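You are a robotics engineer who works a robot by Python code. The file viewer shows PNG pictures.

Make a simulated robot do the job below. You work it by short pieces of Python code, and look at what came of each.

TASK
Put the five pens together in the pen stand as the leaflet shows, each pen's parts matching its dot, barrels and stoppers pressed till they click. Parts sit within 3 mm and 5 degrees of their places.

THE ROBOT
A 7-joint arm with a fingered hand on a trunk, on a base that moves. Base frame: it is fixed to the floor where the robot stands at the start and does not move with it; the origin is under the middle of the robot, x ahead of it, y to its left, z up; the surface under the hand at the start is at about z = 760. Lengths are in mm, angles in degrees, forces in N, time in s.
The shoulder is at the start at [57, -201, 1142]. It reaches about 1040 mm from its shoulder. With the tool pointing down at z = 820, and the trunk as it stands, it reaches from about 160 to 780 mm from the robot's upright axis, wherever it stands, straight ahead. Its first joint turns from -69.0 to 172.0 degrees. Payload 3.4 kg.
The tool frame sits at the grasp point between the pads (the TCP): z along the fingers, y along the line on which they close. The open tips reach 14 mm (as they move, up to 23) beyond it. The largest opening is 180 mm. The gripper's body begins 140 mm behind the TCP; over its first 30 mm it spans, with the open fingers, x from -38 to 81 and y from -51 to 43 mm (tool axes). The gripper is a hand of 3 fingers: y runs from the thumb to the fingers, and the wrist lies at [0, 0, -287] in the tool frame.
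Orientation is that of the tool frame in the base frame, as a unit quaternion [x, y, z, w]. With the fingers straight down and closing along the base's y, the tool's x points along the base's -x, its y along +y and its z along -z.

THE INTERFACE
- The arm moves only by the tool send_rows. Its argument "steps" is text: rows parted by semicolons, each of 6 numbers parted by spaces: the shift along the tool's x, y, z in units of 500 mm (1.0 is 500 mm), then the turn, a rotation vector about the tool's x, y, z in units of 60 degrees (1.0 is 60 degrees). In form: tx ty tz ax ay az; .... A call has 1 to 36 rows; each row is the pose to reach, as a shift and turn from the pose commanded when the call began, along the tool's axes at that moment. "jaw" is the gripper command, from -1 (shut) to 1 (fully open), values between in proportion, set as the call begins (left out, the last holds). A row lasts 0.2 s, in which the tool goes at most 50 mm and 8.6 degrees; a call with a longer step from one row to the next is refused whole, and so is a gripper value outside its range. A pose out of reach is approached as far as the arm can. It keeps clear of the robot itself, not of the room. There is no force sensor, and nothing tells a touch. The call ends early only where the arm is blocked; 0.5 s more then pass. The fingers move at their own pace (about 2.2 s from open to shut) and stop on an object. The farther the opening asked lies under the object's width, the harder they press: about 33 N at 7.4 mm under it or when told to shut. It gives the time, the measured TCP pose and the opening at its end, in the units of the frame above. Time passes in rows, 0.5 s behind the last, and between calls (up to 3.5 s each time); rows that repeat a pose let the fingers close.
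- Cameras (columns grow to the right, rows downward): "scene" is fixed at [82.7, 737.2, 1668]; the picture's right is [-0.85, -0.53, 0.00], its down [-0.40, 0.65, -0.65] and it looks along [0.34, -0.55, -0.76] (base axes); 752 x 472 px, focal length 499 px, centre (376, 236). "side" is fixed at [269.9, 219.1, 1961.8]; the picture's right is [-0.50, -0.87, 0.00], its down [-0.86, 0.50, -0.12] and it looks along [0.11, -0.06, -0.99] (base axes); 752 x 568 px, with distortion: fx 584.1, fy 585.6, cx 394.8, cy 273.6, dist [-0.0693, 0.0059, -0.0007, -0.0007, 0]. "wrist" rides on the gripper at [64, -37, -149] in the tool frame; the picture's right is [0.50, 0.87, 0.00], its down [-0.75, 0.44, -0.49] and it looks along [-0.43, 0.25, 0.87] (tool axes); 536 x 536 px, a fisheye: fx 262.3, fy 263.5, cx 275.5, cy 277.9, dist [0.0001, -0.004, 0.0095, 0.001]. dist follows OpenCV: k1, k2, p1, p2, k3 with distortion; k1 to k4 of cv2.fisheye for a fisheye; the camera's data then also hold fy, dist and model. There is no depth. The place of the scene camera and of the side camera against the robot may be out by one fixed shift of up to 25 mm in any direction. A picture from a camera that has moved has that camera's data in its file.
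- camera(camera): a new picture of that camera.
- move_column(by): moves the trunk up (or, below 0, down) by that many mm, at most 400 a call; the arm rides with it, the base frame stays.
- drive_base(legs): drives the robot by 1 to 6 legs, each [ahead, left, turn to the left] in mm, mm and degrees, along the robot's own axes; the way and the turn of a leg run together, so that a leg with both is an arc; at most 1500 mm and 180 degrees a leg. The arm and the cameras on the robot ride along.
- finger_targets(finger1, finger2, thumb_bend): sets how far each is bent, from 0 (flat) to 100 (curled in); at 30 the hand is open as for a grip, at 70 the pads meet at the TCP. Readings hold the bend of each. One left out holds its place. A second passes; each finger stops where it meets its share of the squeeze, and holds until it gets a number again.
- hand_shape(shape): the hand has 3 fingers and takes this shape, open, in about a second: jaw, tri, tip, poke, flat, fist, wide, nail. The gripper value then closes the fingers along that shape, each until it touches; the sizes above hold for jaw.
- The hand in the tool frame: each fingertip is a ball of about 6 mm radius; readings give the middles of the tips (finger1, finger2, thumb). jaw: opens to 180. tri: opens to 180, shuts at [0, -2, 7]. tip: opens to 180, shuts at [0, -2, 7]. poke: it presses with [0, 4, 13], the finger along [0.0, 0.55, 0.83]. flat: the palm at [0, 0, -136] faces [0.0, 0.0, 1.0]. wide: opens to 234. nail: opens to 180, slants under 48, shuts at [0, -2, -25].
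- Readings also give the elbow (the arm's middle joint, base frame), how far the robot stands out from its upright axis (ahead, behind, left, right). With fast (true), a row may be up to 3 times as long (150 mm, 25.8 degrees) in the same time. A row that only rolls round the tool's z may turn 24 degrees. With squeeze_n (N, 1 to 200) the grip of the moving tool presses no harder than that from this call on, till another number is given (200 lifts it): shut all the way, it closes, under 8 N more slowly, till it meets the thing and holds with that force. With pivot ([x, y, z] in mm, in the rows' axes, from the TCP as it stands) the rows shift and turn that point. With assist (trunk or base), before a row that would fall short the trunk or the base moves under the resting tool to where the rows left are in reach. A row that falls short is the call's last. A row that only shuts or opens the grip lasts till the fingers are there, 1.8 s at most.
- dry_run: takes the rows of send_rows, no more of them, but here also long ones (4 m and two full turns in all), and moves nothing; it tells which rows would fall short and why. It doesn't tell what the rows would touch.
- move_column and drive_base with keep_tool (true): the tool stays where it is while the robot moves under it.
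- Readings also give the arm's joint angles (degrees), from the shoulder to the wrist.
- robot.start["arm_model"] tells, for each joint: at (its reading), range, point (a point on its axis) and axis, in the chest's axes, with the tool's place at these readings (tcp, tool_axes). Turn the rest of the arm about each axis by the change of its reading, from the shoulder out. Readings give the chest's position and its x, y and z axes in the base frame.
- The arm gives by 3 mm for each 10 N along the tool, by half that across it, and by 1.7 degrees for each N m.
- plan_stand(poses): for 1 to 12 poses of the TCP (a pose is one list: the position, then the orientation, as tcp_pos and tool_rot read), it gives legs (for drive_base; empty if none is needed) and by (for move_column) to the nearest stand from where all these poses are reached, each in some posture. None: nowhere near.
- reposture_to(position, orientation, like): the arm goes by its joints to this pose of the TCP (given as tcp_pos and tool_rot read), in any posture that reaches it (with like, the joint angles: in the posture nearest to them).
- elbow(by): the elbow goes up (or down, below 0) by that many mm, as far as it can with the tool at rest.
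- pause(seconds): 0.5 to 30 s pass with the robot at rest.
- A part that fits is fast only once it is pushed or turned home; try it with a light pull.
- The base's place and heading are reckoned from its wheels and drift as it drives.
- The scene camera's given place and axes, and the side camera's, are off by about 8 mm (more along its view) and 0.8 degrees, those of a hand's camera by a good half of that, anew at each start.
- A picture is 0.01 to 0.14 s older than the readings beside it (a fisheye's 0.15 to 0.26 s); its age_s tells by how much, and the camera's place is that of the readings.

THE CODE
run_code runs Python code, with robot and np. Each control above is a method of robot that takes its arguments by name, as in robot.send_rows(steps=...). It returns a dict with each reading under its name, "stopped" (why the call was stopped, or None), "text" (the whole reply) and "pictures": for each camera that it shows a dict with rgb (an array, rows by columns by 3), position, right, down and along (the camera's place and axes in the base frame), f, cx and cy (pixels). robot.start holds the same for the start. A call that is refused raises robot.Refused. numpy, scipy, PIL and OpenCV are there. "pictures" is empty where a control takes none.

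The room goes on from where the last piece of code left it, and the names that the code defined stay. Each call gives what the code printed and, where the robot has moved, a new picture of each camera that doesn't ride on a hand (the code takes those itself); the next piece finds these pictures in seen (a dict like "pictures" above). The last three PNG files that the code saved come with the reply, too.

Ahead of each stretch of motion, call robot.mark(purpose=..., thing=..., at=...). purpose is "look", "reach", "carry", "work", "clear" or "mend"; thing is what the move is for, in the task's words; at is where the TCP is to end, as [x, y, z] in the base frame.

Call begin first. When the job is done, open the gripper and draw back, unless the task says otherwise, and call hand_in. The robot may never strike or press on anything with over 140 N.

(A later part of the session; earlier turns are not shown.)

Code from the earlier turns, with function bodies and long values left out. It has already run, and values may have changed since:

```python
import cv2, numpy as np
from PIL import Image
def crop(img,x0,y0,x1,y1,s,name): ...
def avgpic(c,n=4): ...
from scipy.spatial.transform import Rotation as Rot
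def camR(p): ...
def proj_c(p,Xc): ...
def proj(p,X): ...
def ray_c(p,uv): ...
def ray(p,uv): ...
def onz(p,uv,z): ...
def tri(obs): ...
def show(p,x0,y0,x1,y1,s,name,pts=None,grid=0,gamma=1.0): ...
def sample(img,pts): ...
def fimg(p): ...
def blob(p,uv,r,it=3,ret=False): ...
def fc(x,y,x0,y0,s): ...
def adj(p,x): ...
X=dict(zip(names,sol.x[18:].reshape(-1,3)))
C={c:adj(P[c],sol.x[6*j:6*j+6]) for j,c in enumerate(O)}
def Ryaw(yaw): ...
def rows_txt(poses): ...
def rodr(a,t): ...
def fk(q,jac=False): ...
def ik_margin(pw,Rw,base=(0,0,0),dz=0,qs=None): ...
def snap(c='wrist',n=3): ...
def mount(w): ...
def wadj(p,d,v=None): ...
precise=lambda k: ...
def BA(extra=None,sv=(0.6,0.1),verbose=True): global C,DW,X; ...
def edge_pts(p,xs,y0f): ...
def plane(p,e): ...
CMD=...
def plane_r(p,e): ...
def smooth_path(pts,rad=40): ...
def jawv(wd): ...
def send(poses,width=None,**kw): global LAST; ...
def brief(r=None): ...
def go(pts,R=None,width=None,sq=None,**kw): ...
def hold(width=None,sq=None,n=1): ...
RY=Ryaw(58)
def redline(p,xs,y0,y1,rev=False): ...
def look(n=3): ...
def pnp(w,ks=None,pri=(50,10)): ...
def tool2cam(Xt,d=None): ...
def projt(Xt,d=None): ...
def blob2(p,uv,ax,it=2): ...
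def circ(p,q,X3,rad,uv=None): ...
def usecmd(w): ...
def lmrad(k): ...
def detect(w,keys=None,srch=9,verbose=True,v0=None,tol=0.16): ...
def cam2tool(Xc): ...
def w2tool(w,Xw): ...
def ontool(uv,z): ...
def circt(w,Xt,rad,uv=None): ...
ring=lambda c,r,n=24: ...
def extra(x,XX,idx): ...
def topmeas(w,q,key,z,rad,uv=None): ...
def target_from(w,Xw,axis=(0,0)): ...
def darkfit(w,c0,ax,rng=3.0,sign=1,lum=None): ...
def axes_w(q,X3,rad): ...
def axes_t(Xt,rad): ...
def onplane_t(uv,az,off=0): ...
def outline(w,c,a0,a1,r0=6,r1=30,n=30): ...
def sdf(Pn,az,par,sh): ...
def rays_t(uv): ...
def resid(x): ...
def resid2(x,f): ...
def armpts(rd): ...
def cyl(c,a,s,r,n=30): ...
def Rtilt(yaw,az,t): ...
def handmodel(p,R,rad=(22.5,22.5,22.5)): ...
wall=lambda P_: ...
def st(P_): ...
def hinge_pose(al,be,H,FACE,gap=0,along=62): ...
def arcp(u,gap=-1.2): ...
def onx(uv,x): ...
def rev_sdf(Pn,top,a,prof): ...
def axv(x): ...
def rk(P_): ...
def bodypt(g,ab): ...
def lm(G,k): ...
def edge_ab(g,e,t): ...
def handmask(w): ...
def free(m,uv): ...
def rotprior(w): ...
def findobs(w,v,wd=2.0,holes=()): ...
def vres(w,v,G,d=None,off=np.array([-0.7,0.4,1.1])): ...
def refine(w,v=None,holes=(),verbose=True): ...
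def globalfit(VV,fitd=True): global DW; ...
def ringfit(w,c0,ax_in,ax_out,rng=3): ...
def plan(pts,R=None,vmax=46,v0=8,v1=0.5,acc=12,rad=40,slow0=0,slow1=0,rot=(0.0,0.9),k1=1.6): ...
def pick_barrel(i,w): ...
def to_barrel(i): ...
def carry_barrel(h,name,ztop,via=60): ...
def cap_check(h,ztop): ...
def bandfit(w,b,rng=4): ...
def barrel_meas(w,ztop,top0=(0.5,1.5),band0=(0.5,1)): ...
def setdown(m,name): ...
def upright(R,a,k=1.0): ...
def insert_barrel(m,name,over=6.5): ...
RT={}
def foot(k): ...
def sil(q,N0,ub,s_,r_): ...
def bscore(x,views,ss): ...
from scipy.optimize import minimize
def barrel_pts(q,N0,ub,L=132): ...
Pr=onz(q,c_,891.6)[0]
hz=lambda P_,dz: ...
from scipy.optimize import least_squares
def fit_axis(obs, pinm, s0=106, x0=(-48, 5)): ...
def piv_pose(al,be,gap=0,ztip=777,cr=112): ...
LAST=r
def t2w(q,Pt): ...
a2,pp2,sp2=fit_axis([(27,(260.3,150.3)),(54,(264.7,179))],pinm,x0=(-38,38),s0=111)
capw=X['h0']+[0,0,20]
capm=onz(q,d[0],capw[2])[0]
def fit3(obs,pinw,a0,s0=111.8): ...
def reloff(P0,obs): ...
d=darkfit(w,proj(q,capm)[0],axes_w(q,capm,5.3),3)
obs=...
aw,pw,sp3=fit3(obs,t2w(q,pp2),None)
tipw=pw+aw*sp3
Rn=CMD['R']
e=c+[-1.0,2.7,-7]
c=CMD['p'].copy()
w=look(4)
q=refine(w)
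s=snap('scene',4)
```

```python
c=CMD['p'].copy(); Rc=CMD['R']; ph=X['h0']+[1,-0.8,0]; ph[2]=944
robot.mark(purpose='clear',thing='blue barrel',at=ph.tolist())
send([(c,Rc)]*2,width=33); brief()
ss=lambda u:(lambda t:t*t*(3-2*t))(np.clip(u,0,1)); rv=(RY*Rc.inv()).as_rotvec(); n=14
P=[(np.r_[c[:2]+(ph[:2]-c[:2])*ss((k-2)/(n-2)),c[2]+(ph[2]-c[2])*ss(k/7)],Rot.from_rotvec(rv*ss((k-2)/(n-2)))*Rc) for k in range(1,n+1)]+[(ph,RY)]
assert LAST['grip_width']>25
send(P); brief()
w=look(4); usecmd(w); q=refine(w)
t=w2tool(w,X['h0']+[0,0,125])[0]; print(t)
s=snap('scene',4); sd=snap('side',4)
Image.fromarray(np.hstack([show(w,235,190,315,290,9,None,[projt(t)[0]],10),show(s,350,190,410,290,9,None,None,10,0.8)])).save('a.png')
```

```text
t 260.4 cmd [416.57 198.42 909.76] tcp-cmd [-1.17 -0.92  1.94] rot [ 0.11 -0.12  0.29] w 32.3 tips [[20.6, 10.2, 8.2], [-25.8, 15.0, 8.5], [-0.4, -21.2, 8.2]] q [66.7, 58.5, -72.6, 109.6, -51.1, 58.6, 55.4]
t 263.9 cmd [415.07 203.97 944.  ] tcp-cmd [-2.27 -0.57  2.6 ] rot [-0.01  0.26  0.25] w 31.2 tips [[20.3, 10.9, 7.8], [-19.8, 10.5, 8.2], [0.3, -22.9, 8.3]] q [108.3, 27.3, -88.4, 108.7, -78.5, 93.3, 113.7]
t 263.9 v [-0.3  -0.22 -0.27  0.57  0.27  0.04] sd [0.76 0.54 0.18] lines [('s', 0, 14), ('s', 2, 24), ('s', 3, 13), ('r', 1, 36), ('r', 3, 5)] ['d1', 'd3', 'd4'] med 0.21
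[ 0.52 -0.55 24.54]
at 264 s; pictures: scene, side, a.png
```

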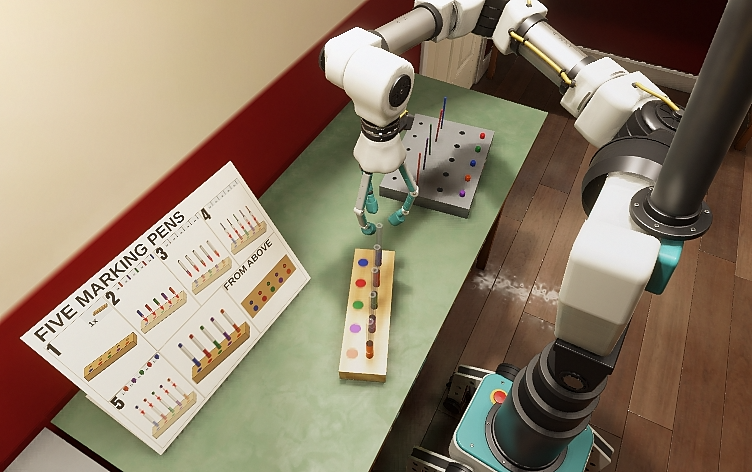

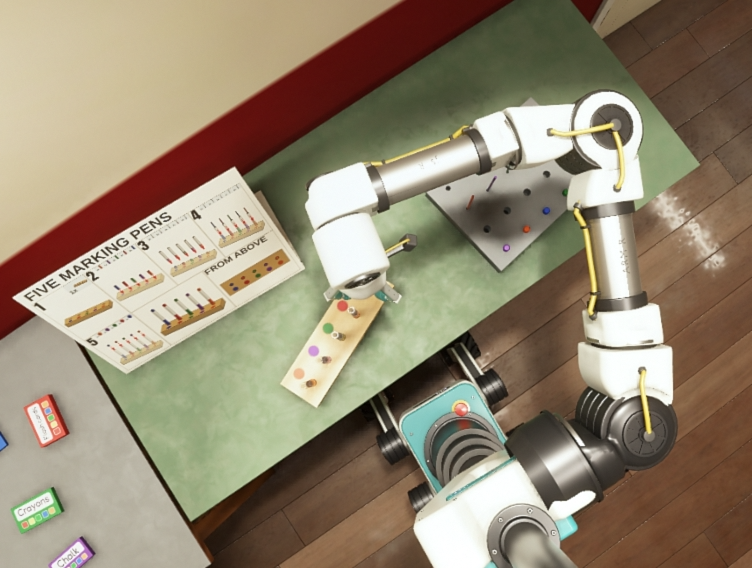

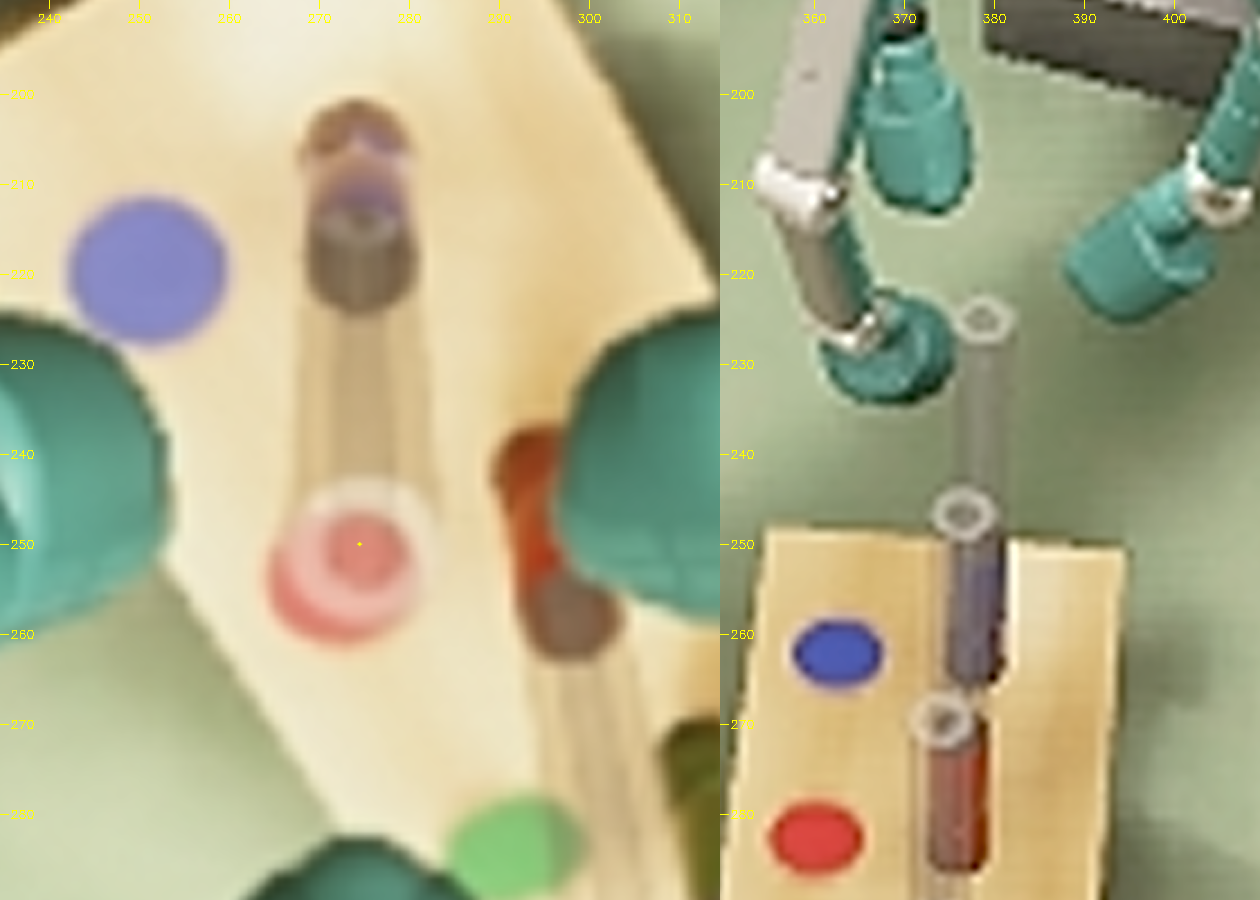

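```python
c=CMD['p'].copy(); d=RY.apply([0.0,0.1,0])
robot.mark(purpose='reach',thing='blue barrel',at=[c[0],c[1],913])
go([np.r_[(c+d)[:2],913]],vmax=12,acc=4,v0=5,sq=7)
r=robot.finger_targets(finger1=70,finger2=70,thumb_bend=68.5); LAST=r; brief(); print(r['bend'])
w0=look(3); usecmd(w0); q=refine(w0); t=w2tool(w0,X['h0']+[0,0,125])[0]; print(t)
top,band,tip,_=barrel_meas(w0,t[2]); s0=snap('scene',3)
assert np.linalg.norm(top[:2])<3.5
e=CMD['p'].copy(); zs=909.3
robot.mark(purpose='work',thing='blue barrel',at=[e[0],e[1],zs-6.5])
send([(np.r_[e[:2],zs+dz],RY) for dz in (2,-0.5,-3,-5.5,-7,-7)]); brief()
w=look(3); usecmd(w); refine(w); s1=snap('scene',4); barrel_meas(w,t[2])
send([(np.r_[e[:2],zs+dz],RY) for dz in (-3,2.5,7,9,9)]); brief()
w2=look(3); usecmd(w2); s2=snap('scene',4); barrel_meas(w2,t[2])
Image.fromarray(np.hstack([show(x,255,190,295,290,10,None,None,10,1) for x in (w0,w,w2)]+[show(s,366,190,390,290,10,None,None,10) for s in (s0,s1,s2)])).save('a.png')
```

```text
t 265.4 cmd [414.99 204.02 913.  ] tcp-cmd [-2.79 -0.62  1.7 ] rot [-0.01  0.26  0.25] w 31.2 tips [[20.3, 10.9, 7.8], [-19.8, 10.5, 8.2], [0.3, -22.9, 8.3]] q [105.7, 27.4, -90.1, 109.8, -81.6, 91.1, 114.4]
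t 266.9 cmd [414.99 204.02 913.  ] tcp-cmd [-2.29 -0.82  1.9 ] rot [-0.01  0.26  0.25] w 4.1 tips [[9.8, 5.0, 7.6], [-9.4, 4.7, 8.7], [0.3, -12.0, 6.9]] q [105.7, 27.4, -90.1, 109.8, -81.6, 91.2, 114.3]
[68.0, 67.0, 68.0]
t 266.9 v [-0.99  1.55  0.46 -0.17  0.09  0.14] sd [0.56 0.39 0.17] lines [('s', 0, 14), ('s', 1, 10), ('s', 2, 19), ('s', 3, 13), ('r', 1, 26)] ['d3', 'd4'] med 0.21
[ 0.05 -0.63 -6.73]
top [-0.15  0.57 -6.73] 11.7 band [ 0.2  -0.87 70.27] 1.49 tip [  0.43  -1.82 121.27] tilt 1.1
t 268.2 cmd [414.99 204.02 902.3 ] tcp-cmd [-1.79 -0.32  7.  ] rot [0.2  0.11 0.15] w 3.3 tips [[9.0, 6.5, 7.8], [-9.6, 6.8, 9.4], [-0.1, -10.1, 6.6]] q [106.1, 27.5, -91.2, 109.9, -81.7, 90.1, 114.2]
t 268.2 v [-1.3   1.8   6.55 -0.09  0.1   0.12] sd [0.58 0.4  0.19] lines [('s', 0, 14), ('s', 1, 10), ('s', 2, 19), ('s', 3, 14), ('r', 1, 23)] ['d4'] med 0.22
top [-1.34  2.4  -6.73] 12.1 band [-0.53  0.23 70.27] 1.58 tip [  0.01  -1.21 121.27] tilt 1.72
t 269.6 cmd [414.99 204.02 918.3 ] tcp-cmd [-2.29 -1.02  2.  ] rot [0.14 0.21 0.15] w 4.2 tips [[10.1, 7.2, 8.5], [-9.3, 6.8, 9.4], [-0.1, -10.1, 6.6]] q [106.9, 27.5, -90.4, 109.7, -80.6, 91.0, 114.2]
top [-0.55  1.99 -6.73] 12.5 band [-0.47 -0.19 70.27] 1.59 tip [ -0.42  -1.63 121.27] tilt 1.62
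at 270 s; pictures: scene, side, a.png
```

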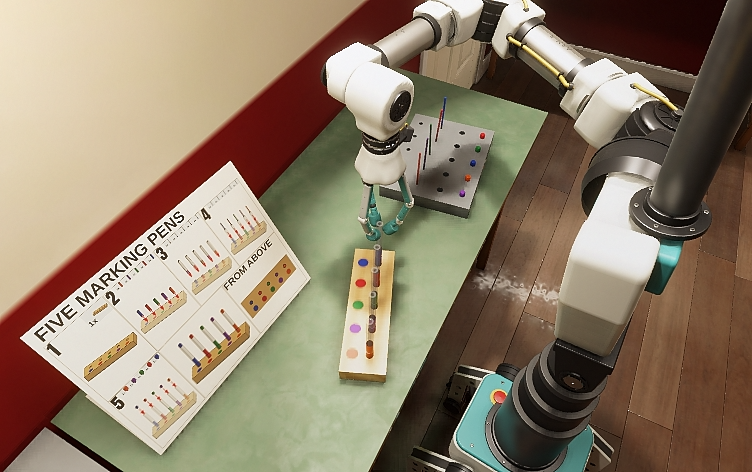

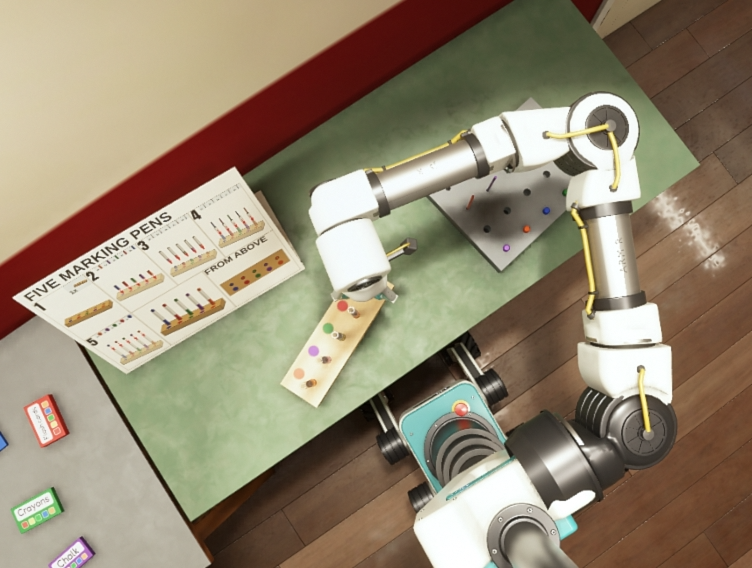

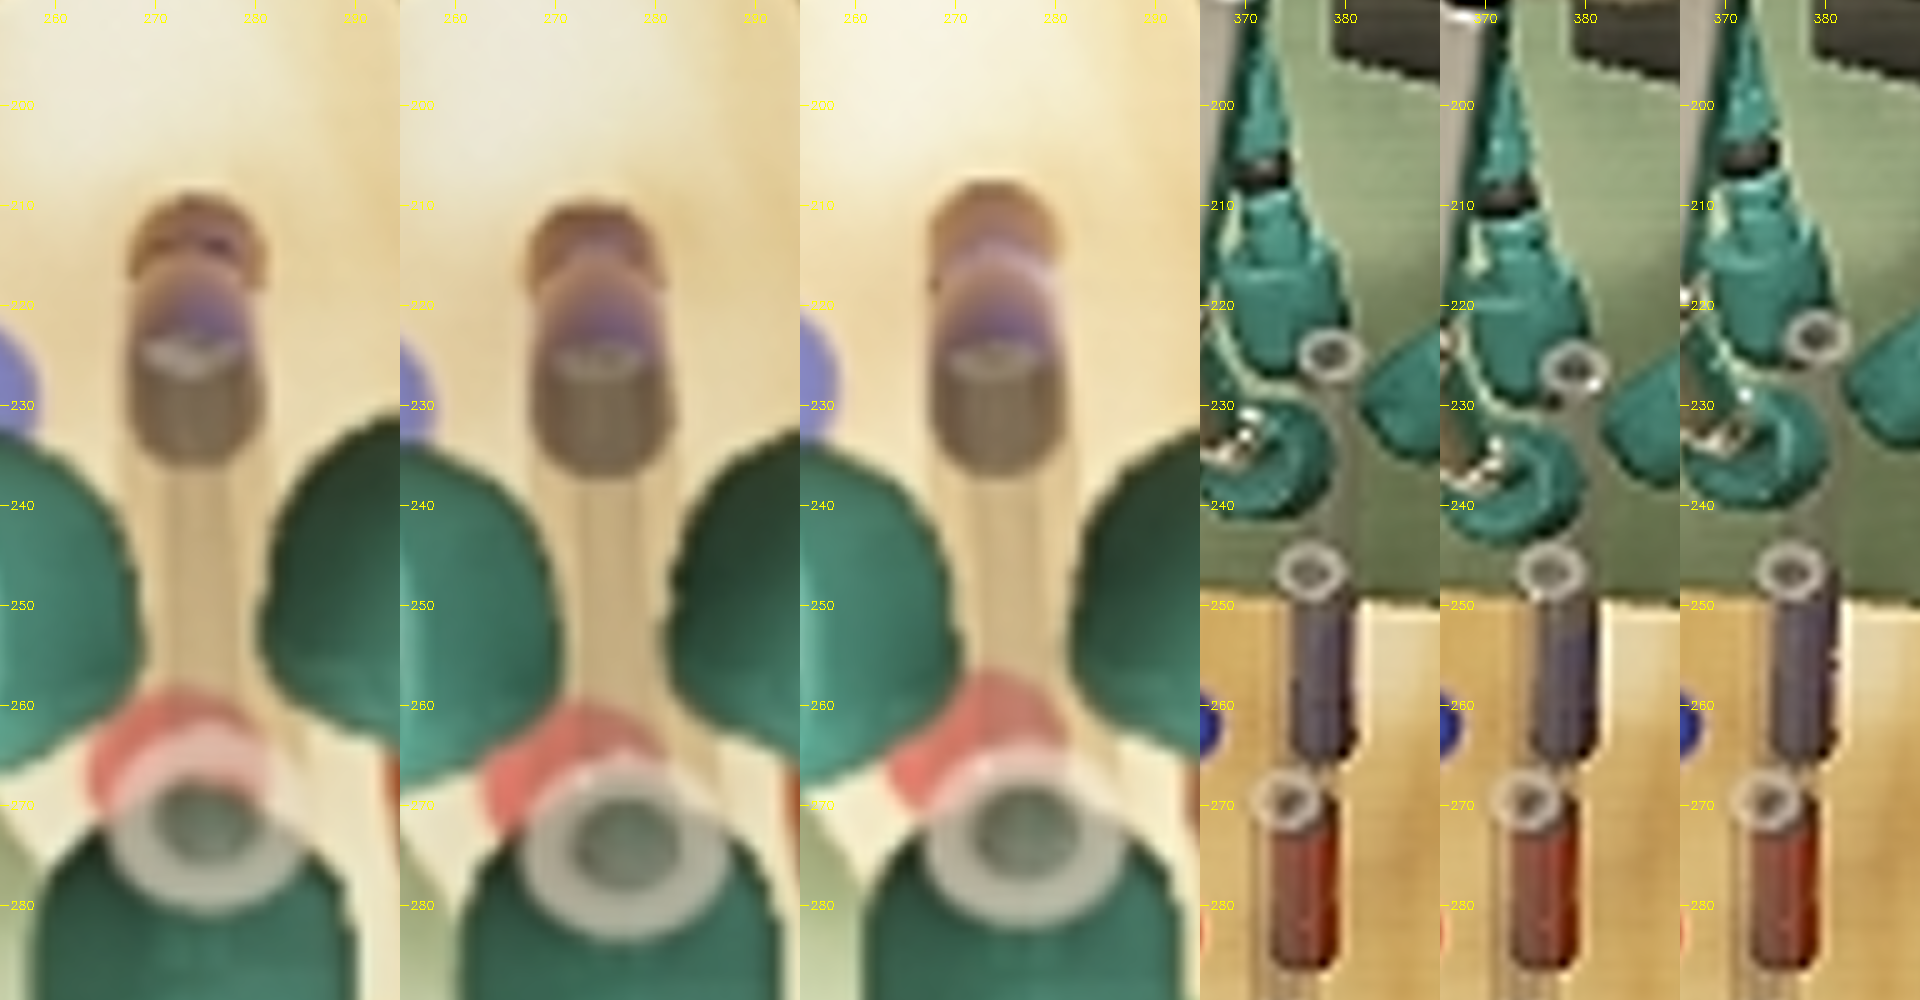

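```python
c=CMD['p'].copy(); zs=908.6
robot.mark(purpose='carry',thing='blue barrel',at=[c[0],c[1],zs-2])
send([(np.r_[c[:2],zs+dz],RY) for dz in (5,0.5,-2,-2.5)])
robot.mark(purpose='clear',thing='blue barrel',at=[c[0],c[1],950])
send([(np.r_[c[:2],zs+dz],RY) for dz in (-2,-1,-0.5)],width=28); brief()
ZT=891.6
RTn={0:RT[0].copy(),1:Pr.copy(),2:None,3:np.array([473.2,-100.6,ZT]),4:np.array([462.9,-49.3,ZT])}
def to_refill(k,name,zh=916):
    c=CMD['p'].copy(); p=RTn[k]+[0.9,-0.9,0]
    robot.mark(purpose='reach',thing=name,at=[p[0],p[1],ZT-3])
    go([[c[0],c[1],max(958,c[2]+22)],[p[0],p[1],950],[p[0],p[1],zh]],R=RY,rad=25,vmax=46,acc=11,v0=7)
    w=look(3); usecmd(w); q=refine(w); return w,q
assert LAST['grip_width']>22
w,q=to_refill(4,'orange refill')
c_,dr,res=circ(w,q,RTn[4],2.35); P_=onz(q,c_,ZT)[0]; print(c_,dr,res,P_,w2tool(w,P_))
show(w,215,90,335,290,5,'a.png',[c_],10);
```

```text
t 272.4 cmd [414.99 204.02 908.1 ] tcp-cmd [-2.59 -1.52  2.  ] rot [0.14 0.21 0.15] w 27.5 tips [[18.8, 10.2, 7.6], [-17.9, 10.9, 8.1], [0.1, -19.9, 6.8]] q [106.1, 27.5, -91.0, 109.9, -81.7, 90.4, 114.3]
t 275.1 cmd [463.8 -50.2 916. ] tcp-cmd [-2.2 -1.   2.7] rot [-0.01  0.26  0.15] w 27.5 tips [[18.8, 10.2, 7.6], [-17.9, 10.9, 8.1], [0.1, -19.9, 6.8]] q [105.9, 62.9, -90.1, 110.1, -83.8, 96.0, 79.5]
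t 275.1 v [-1.55  0.31  3.84  0.1   0.07  0.21] sd [0.52 0.34 0.15] lines [('s', 0, 7), ('s', 2, 4), ('r', 1, 10), ('r', 2, 31), ('r', 3, 31)] ['rh1', 'rh2', 'rh3', 'rh4'] med 0.22
[273.34 249.18] -1.4627693504351007 0.04295537415426409 [462.83 -49.3  891.6 ] [[-0.8  -0.77 28.37]]
at 275 s; pictures: scene, side, a.png
```

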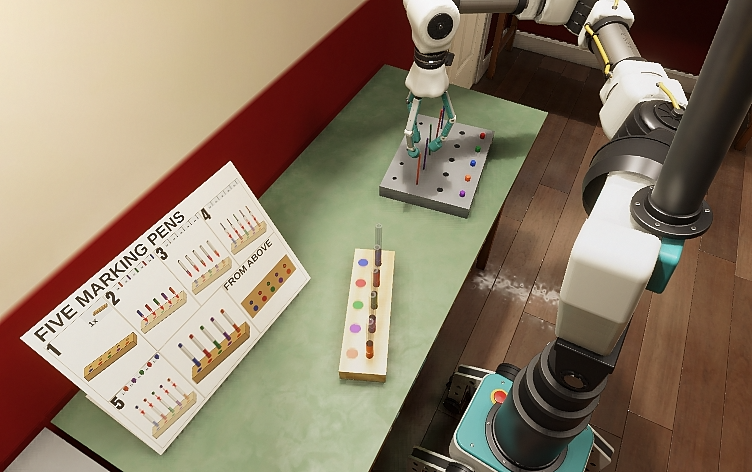

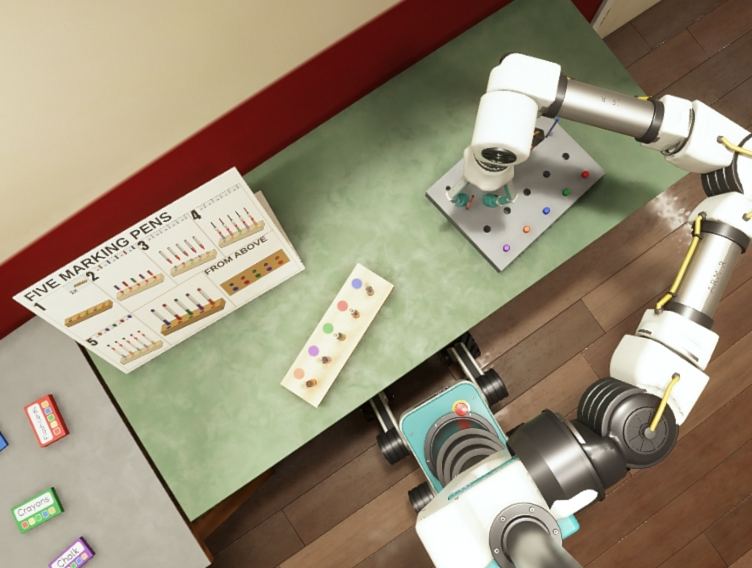

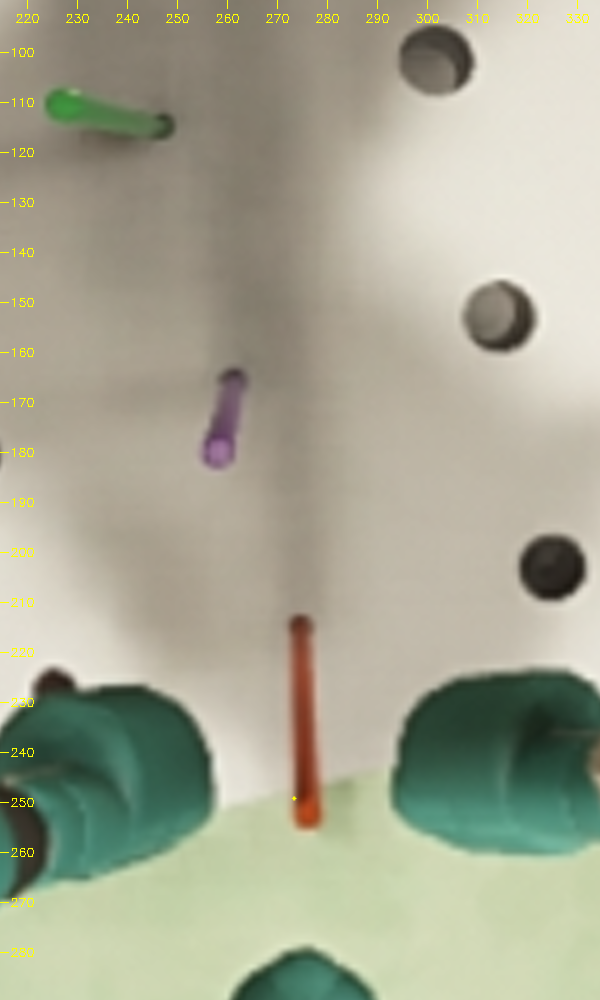

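```python
def rodend(w,c0,other,ax,rng=8,ln=8):
    """centre of the end disc of a rod whose other end is at pixel other"""
    f=fimg(w); other=np.array(other,float); ang=np.linspace(0,2*np.pi,48,endpoint=False); D0=np.c_[np.cos(ang),np.sin(ang)]@ax.T; r0=np.linalg.norm(D0,axis=1); U0=D0/r0[:,None]
    def sc(c):
        u=(c-other)/np.linalg.norm(c-other); n=np.array([-u[1],u[0]]); k=U0@u>0.05; rr=np.abs(D0@n).max(); t=np.linspace(0,min(ln,np.linalg.norm(c-other)*0.5),8)[:,None]
        Pp=np.vstack([c+D0[k],c-u*t+n*rr*(1-0.01*t),c-u*t-n*rr*(1-0.01*t)]); U=np.vstack([U0[k],np.tile(n,(8,1)),np.tile(-n,(8,1))])
        g=np.linalg.norm(sample(f,Pp+U*0.7)-sample(f,Pp-U*0.7),axis=1); return np.mean(np.sqrt(g))
    best=max(((sc(np.array(c0)+[dx,dy]),dx,dy) for dx in np.arange(-rng,rng+.01,1) for dy in np.arange(-rng,rng+.01,1)))
    x0=np.array(c0)+best[1:]; s=minimize(lambda x:-sc(x),x0,method='Nelder-Mead',options=dict(xatol=0.01,fatol=1e-5,initial_simplex=x0+np.vstack([np.zeros(2),0.4*np.eye(2)])))
    return s.x,-s.fun
def find_top(w,q,k,guess=None,rng=8):
    P_=foot(k)+[0,0,98.5] if guess is None else guess
    c_,sc=rodend(w,proj(q,P_)[0],proj(q,foot(k))[0],axes_w(q,P_,2.35),rng); P_=onz(q,c_,ZT)[0]
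    print('refill',k,c_,round(sc,1),P_,'lean',P_-foot(k),'tool',w2tool(w,P_)[0]); return P_,c_
pts=[]
for k in (4,3,2):
    RTn[k],c_=find_top(w,q,k,rng=11); pts.append(c_)
show(w,215,90,335,290,5,'a.png',pts,10);
```

```text
refill 4 [276.12 252.47] 10.5 [460.82 -46.52 891.6 ] lean [-1.41  1.36 98.52] tool [-2.1   2.39 28.37]
refill 3 [258.21 180.11] 8.5 [ 471.3  -101.43  891.6 ] lean [-3.06  1.23 98.52] tool [ 39.04 -35.44  28.27]
refill 2 [226.87 110.58] 7.5 [ 489.72 -151.24  891.6 ] lean [ 3.25  6.2  98.52] tool [ 71.67 -77.34  28.16]
at 275 s; pictures: a.png
```

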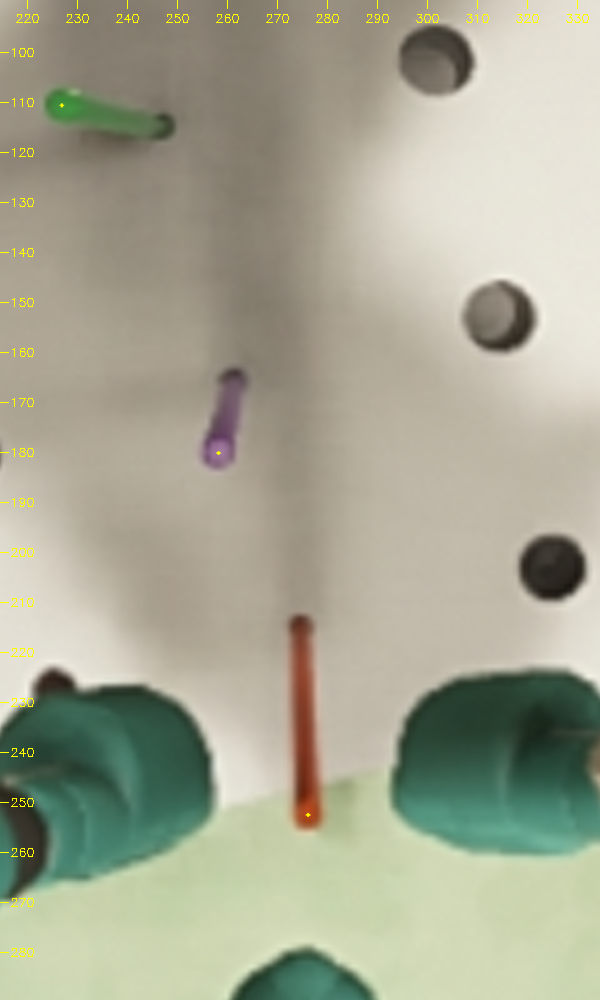

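```python
def pick_refill(k,w,zg=893.0,ft=(70,70,69.8)):
    ln=(RTn[k]-foot(k))*[1,1,0]; aim=RTn[k]-ln*min(0.6,1.2/max(np.linalg.norm(ln),1e-6))
    p,t=target_from(w,aim)
    go([[p[0],p[1],908],[p[0],p[1],zg]],rad=4,vmax=11,acc=4,v0=5,sq=6)
    w=look(3); usecmd(w); q=refine(w); P_,c0=find_top(w,q,k,RTn[k],4); t=w2tool(w,P_)[0]
    a_=show(w,245,205,305,295,10,None,[c0],10,1)
    assert np.linalg.norm(t[:2])<3
    global LAST
    r=robot.finger_targets(finger1=ft[0],finger2=ft[1],thumb_bend=ft[2]); LAST=r; brief(); print(r['bend'])
    w=look(3); usecmd(w); q=refine(w); t=w2tool(w,RTn[k])[0]; print('top z',t[2])
    Image.fromarray(np.hstack([a_,show(w,245,205,305,295,10,None,None,10,1)])).save('a.png'); return w,t
w,tr=pick_refill(4,w)
```

```text
t 276.4 cmd [463.73 -47.97 893.  ] tcp-cmd [-1.13 -1.13  3.3 ] rot [-0.01  0.26  0.15] w 27.5 tips [[18.8, 10.2, 7.6], [-17.9, 10.9, 8.1], [0.1, -19.9, 6.8]] q [103.6, 62.9, -90.8, 110.7, -85.7, 93.7, 79.8]
t 276.4 v [-1.79  0.58  2.74  0.07  0.08  0.19] sd [0.44 0.29 0.14] lines [('s', 0, 7), ('s', 2, 7), ('r', 1, 9), ('r', 2, 29), ('r', 3, 28)] ['rh1', 'rh2', 'rh3', 'rh4'] med 0.22
refill 4 [275.42 263.71] 10.3 [461.03 -46.76 891.6 ] lean [-1.2   1.12 98.52] tool [-0.13  0.6   4.24]
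t 277.9 cmd [463.73 -47.97 893.  ] tcp-cmd [-1.53 -0.43  2.2 ] rot [-0.01  0.26  0.15] w 0.5 tips [[7.7, 3.8, 6.7], [-6.5, 4.0, 6.1], [0.0, -8.7, 7.4]] q [103.6, 62.9, -90.8, 110.7, -85.8, 93.7, 79.9]
[69.0, 70.0, 69.0]
t 277.9 v [-1.78  0.65  0.91  0.07  0.01  0.18] sd [0.44 0.28 0.13] lines [('s', 0, 7), ('s', 2, 7), ('r', 1, 9), ('r', 2, 28), ('r', 3, 30)] ['rh1', 'rh2', 'rh3', 'rh4'] med 0.22
top z 2.406380828295511
at 278 s; pictures: scene, side, a.png
```

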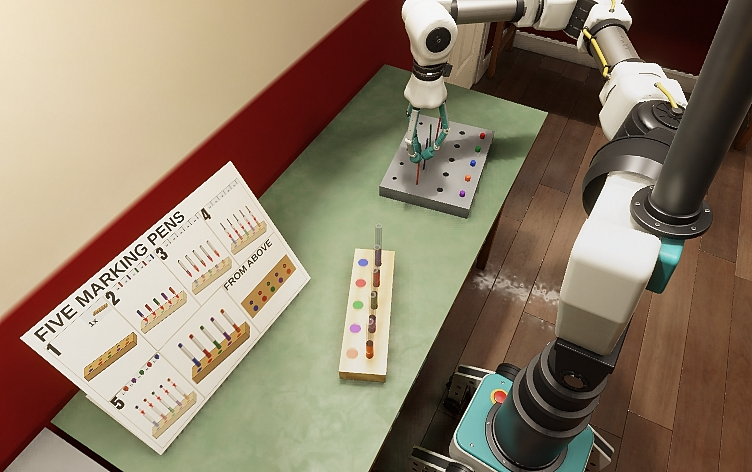

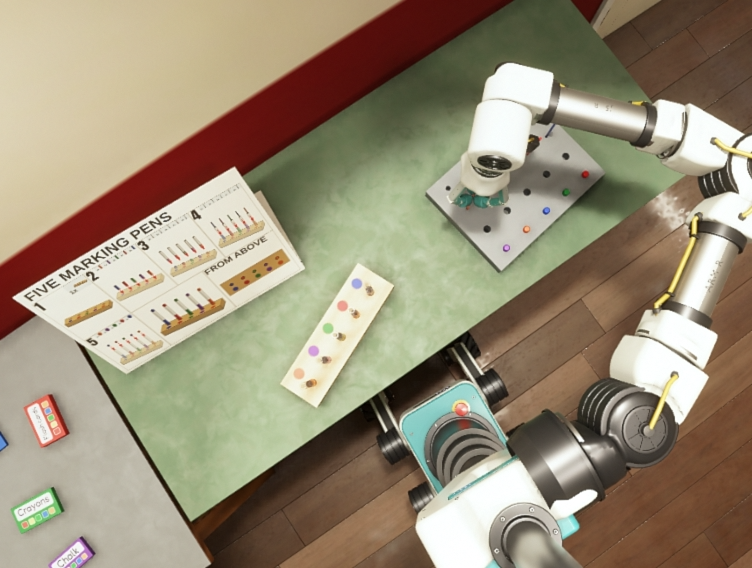

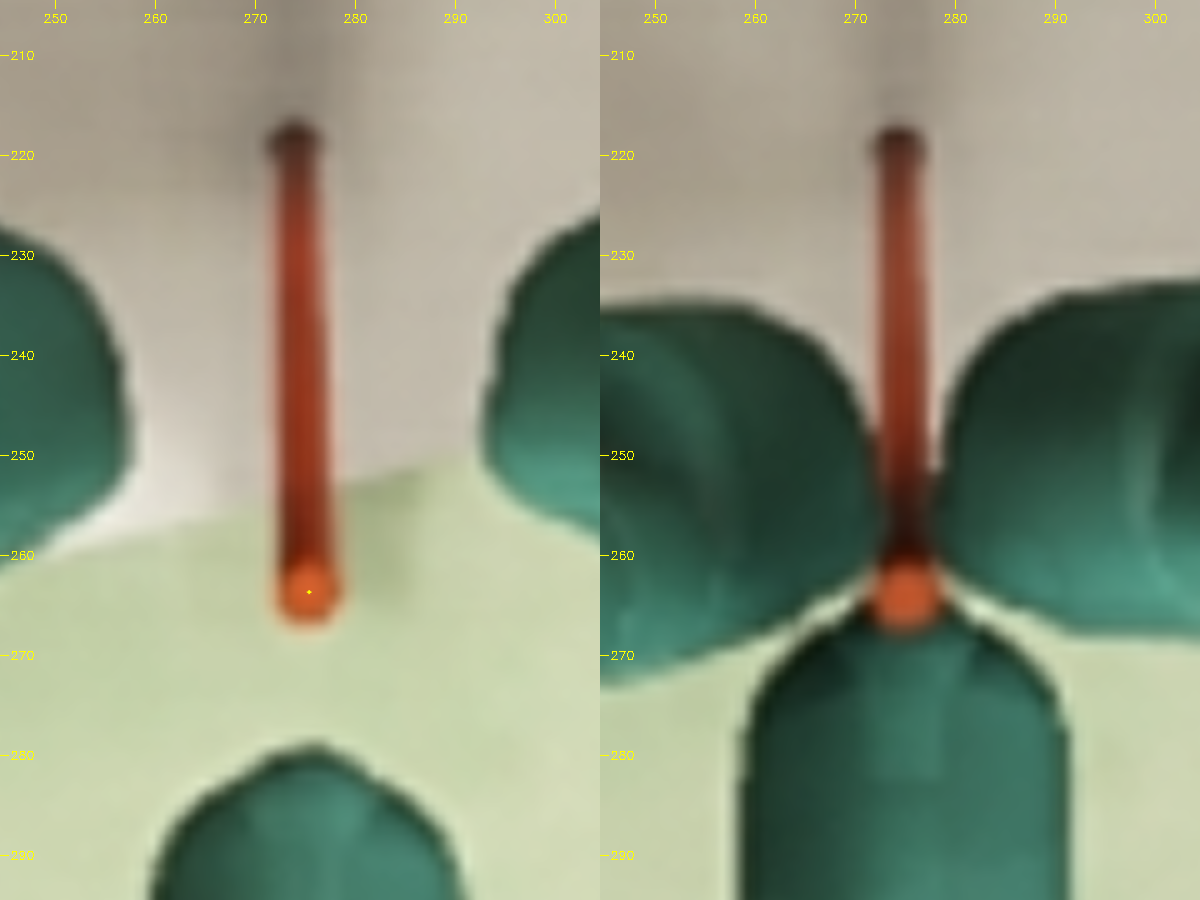

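```python
c=CMD['p'].copy(); ph=X['h4']+[0.8,-1,0]
robot.mark(purpose='carry',thing='orange refill',at=[ph[0],ph[1],932])
go([c+[0,0,16]],vmax=8,acc=3,v0=4)
w=look(3); usecmd(w); q=refine(w)
show(w,245,195,305,295,9,'a.png',None,10,1);
```

```text
t 279.2 cmd [463.73 -47.97 909.  ] tcp-cmd [ 0.07 -0.33  1.5 ] rot [0.04 0.16 0.15] w 0.5 tips [[5.5, 4.5, 7.2], [-4.0, 3.9, 6.8], [0.9, -7.5, 7.5]] q [104.7, 62.7, -89.8, 110.4, -84.6, 95.3, 79.9]
t 279.2 v [-0.95  0.78 -0.14  0.08 -0.01  0.2 ] sd [0.47 0.32 0.14] lines [('s', 0, 7), ('s', 2, 6), ('r', 1, 10), ('r', 2, 30), ('r', 3, 31)] ['rh1', 'rh2', 'rh3', 'rh4'] med 0.22
at 279 s; pictures: scene, side, a.png
```

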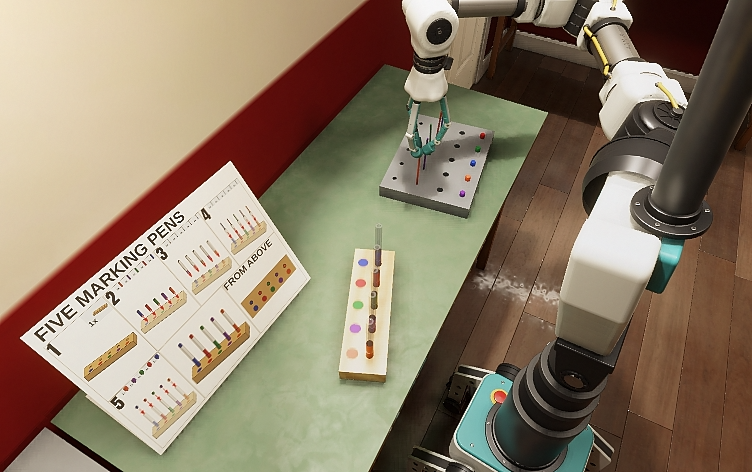

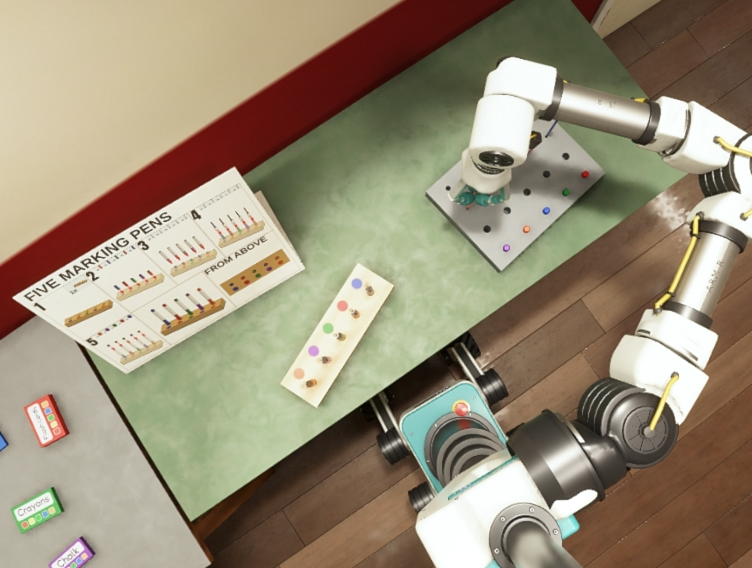

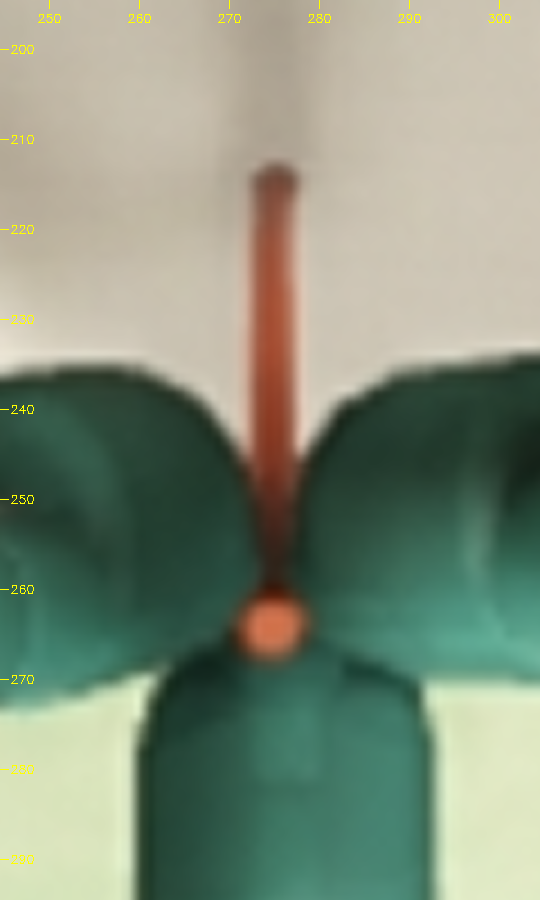

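```python
c=CMD['p'].copy()
go([[c[0],c[1],985],[ph[0]+100,ph[1]-290,1066],[ph[0],ph[1],1068],[ph[0],ph[1],1056]],rad=35,vmax=36,acc=6,v0=5)
w=look(4); usecmd(w); q=refine(w)
s=snap('scene',4)
Image.fromarray(np.hstack([show(w,250,175,310,275,10,None,None,10,1),show(s,345,240,395,340,10,None,None,10)])).save('a.png')
print(w2tool(w,X['h4']+[0,0,121]),proj(q,X['h4']+[0,0,121]))
```

```text
t 283.8 cmd [ 318.79  387.65 1056.  ] tcp-cmd [-2.59 -0.65  2.7 ] rot [0.04 0.16 0.15] w 0.5 tips [[5.5, 4.5, 7.2], [-4.0, 3.9, 6.8], [0.9, -7.5, 7.5]] q [124.1, -1.4, -84.9, 92.4, -63.0, 92.9, 127.7]
t 283.8 v [-0.31  0.61  1.73 -0.02  0.11  0.16] sd [0.91 0.85 0.59] lines [('s', 1, 5), ('s', 2, 28), ('s', 3, 17)] ['d0', 'd1', 'd2', 'd4'] med 0.22
[[ -0.55   0.01 141.75]] [[274.61 210.25]]
at 284 s; pictures: scene, side, a.png
```

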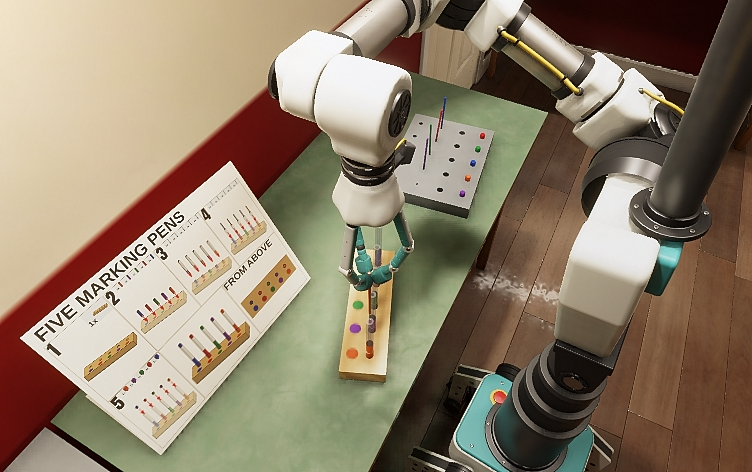

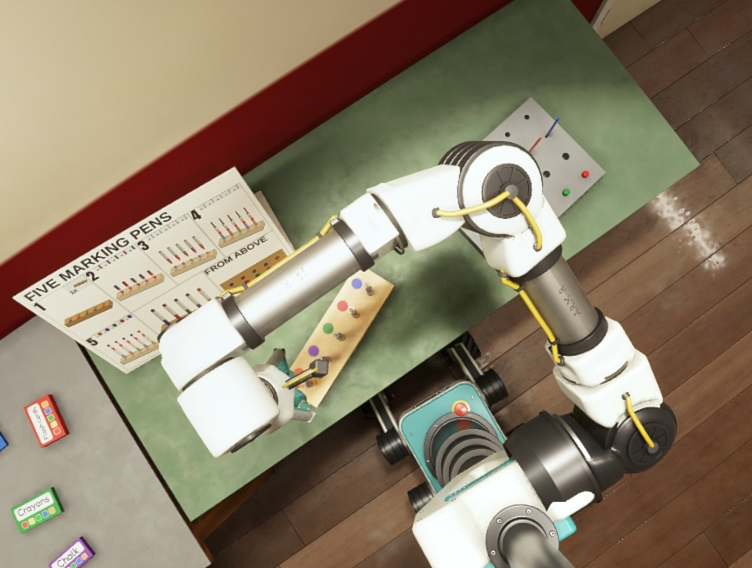

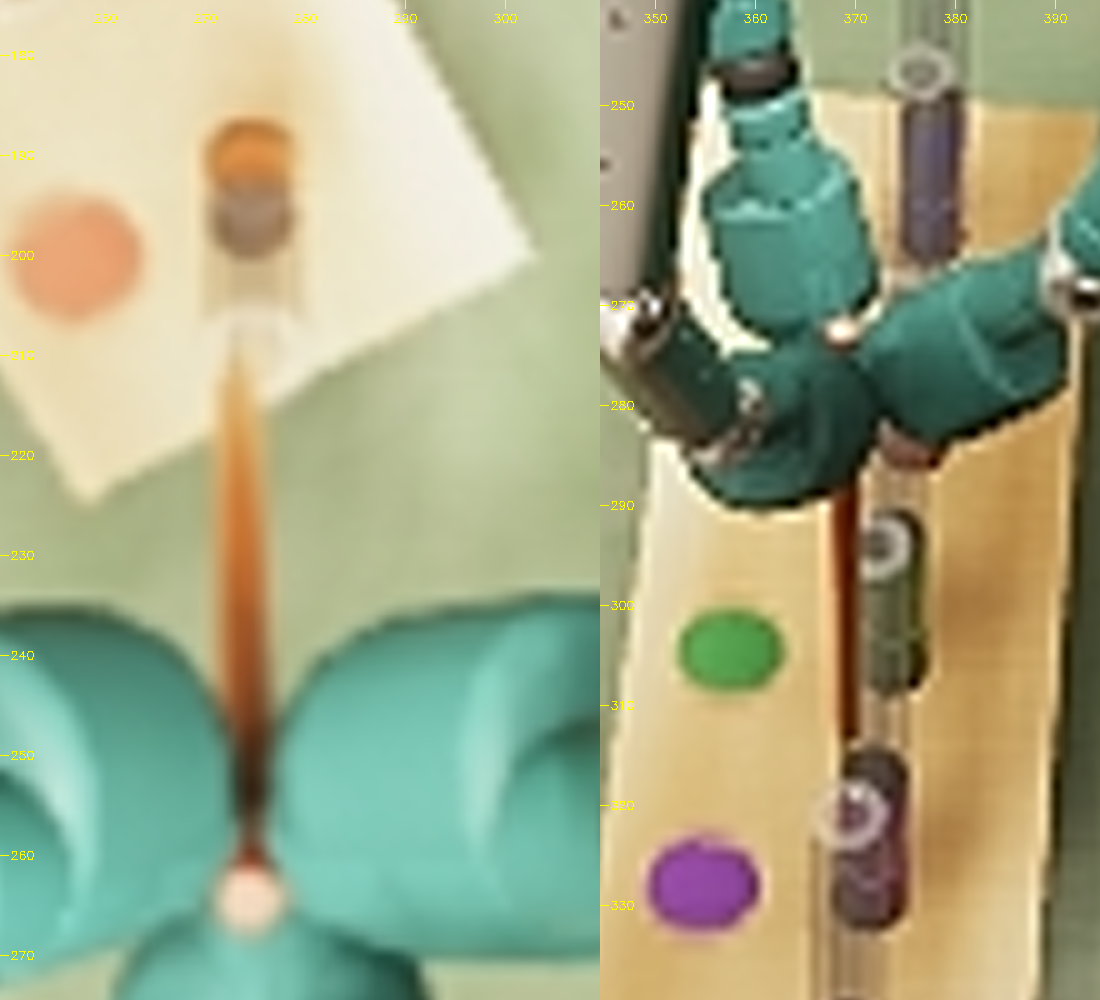

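```python
def enh(p,x0,y0,x1,y1,sc,pts=None):
    im=show(p,x0,y0,x1,y1,sc,None).astype(float); lo=np.percentile(im,2,axis=(0,1)); hi=np.percentile(im,99.5,axis=(0,1))
    im=(np.clip((im-lo)/(hi-lo),0,1)**1.8*255).astype(np.uint8)
    if pts is not None:
        for u in np.atleast_2d(pts): cv2.circle(im,(int((u[0]-x0+.5)*sc*16),int((u[1]-y0+.5)*sc*16)),28,(0,0,255),-1,cv2.LINE_AA,4)
    for y in range((y0//5+1)*5,y1,5): cv2.putText(im,str(y),(0,int((y-y0+.5)*sc)+4),0,0.4,(0,0,255),1)
    for x in range((x0//5+1)*5,x1,5): cv2.putText(im,str(x),(int((x-x0+.5)*sc)-12,12),0,0.4,(0,0,255),1)
    return im
w8=look(10); usecmd(w8); q=refine(w8); s=snap('scene',10)
Image.fromarray(np.hstack([enh(w8,260,198,290,228,26),show(s,355,300,385,330,26,None,None,5)])).save('a.png')
```

```text
t 283.8 v [-0.33  0.66  1.65 -0.02  0.11  0.17] sd [0.9  0.85 0.53] lines [('s', 1, 6), ('s', 2, 28), ('s', 3, 18)] ['d0', 'd1', 'd2', 'd3', 'd4'] med 0.25
at 284 s; pictures: a.png
```

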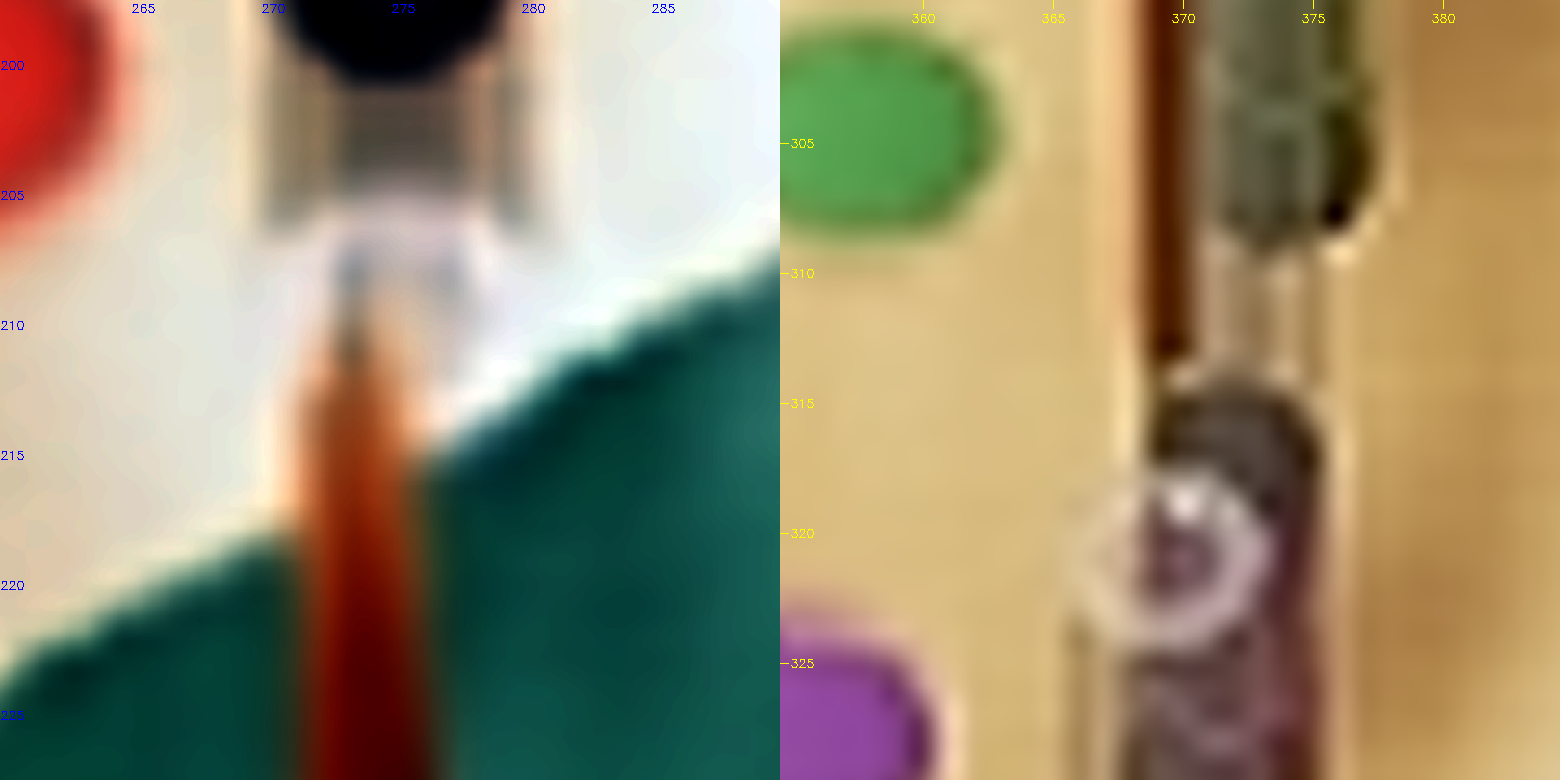

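```python
w=w8; Pm=X['h4']+[0,0,121]
o1=reloff(Pm,[(q,(273.0,211.5),(274.9,209.8),0.4),(C['scene'],(369.2,312.7),(369.6,321.0),0.4)])
print(w2tool(w,onz(q,(274.9,209.8),916)[0]+o1))
top_t=ontool((274.5,264.5),2.4)[0]; end_t=w2tool(w,onz(q,(274.9,209.8),916)[0]+o1)[0]; a_=(end_t-top_t); L=np.linalg.norm(a_); a_/=L; print(top_t,L,a_)
for e_ in (0,5,8,10,12,15): 
    P_=end_t+a_*e_; print(e_,projt(P_)[0],proj(C['scene'],t2w(q,P_))[0]-proj(C['scene'],onz(q,(274.9,209.8),916)[0])[0]+[369.6,321])
```

```text
off [ 2.24 -3.32 19.8 ] sd [0.37 0.39 1.06] [-0.7  0.3  1.1  0.3]
[[  1.77  -3.61 121.81]]
[-0.14 -0.1   2.4 ] 119.47216031657764 [ 0.02 -0.03  1.  ]
0 [272.73 211.59] [369.66 312.81]
5 [272.69 210.27] [369.64 314.27]
8 [272.66 209.5 ] [369.63 315.14]
10 [272.65 209.  ] [369.62 315.72]
12 [272.63 208.5 ] [369.61 316.29]
15 [272.61 207.76] [369.6  317.15]
at 284 s; pictures: none, as the robot has not moved
```

```python
c=CMD['p'].copy(); e=c+[-2.4,3.5,-6.5]
send([(c+[-1.5,2.2,-3],RY),(c+[-2.4,3.5,-5.5],RY),(e,RY),(e,RY)]); brief()
w=look(10); usecmd(w); q=refine(w); s=snap('scene',10)
Image.fromarray(np.hstack([enh(w,260,195,290,225,26),show(s,355,300,385,330,26,None,None,5)])).save('a.png')
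```

```text
t 284.7 cmd [ 316.39  391.15 1049.5 ] tcp-cmd [-0.89 -1.55  2.5 ] rot [-0.01  0.26  0.15] w 0.5 tips [[5.5, 4.5, 7.2], [-4.0, 3.9, 6.8], [0.9, -7.5, 7.5]] q [123.7, -1.8, -85.3, 92.7, -63.4, 92.3, 128.1]
t 284.7 v [-0.92  0.57  1.68 -0.14  0.01  0.17] sd [0.83 0.86 0.5 ] lines [('s', 1, 12), ('s', 2, 31), ('s', 3, 26)] ['d0', 'd1', 'd2', 'd4'] med 0.22
at 285 s; pictures: scene, side, a.png
```

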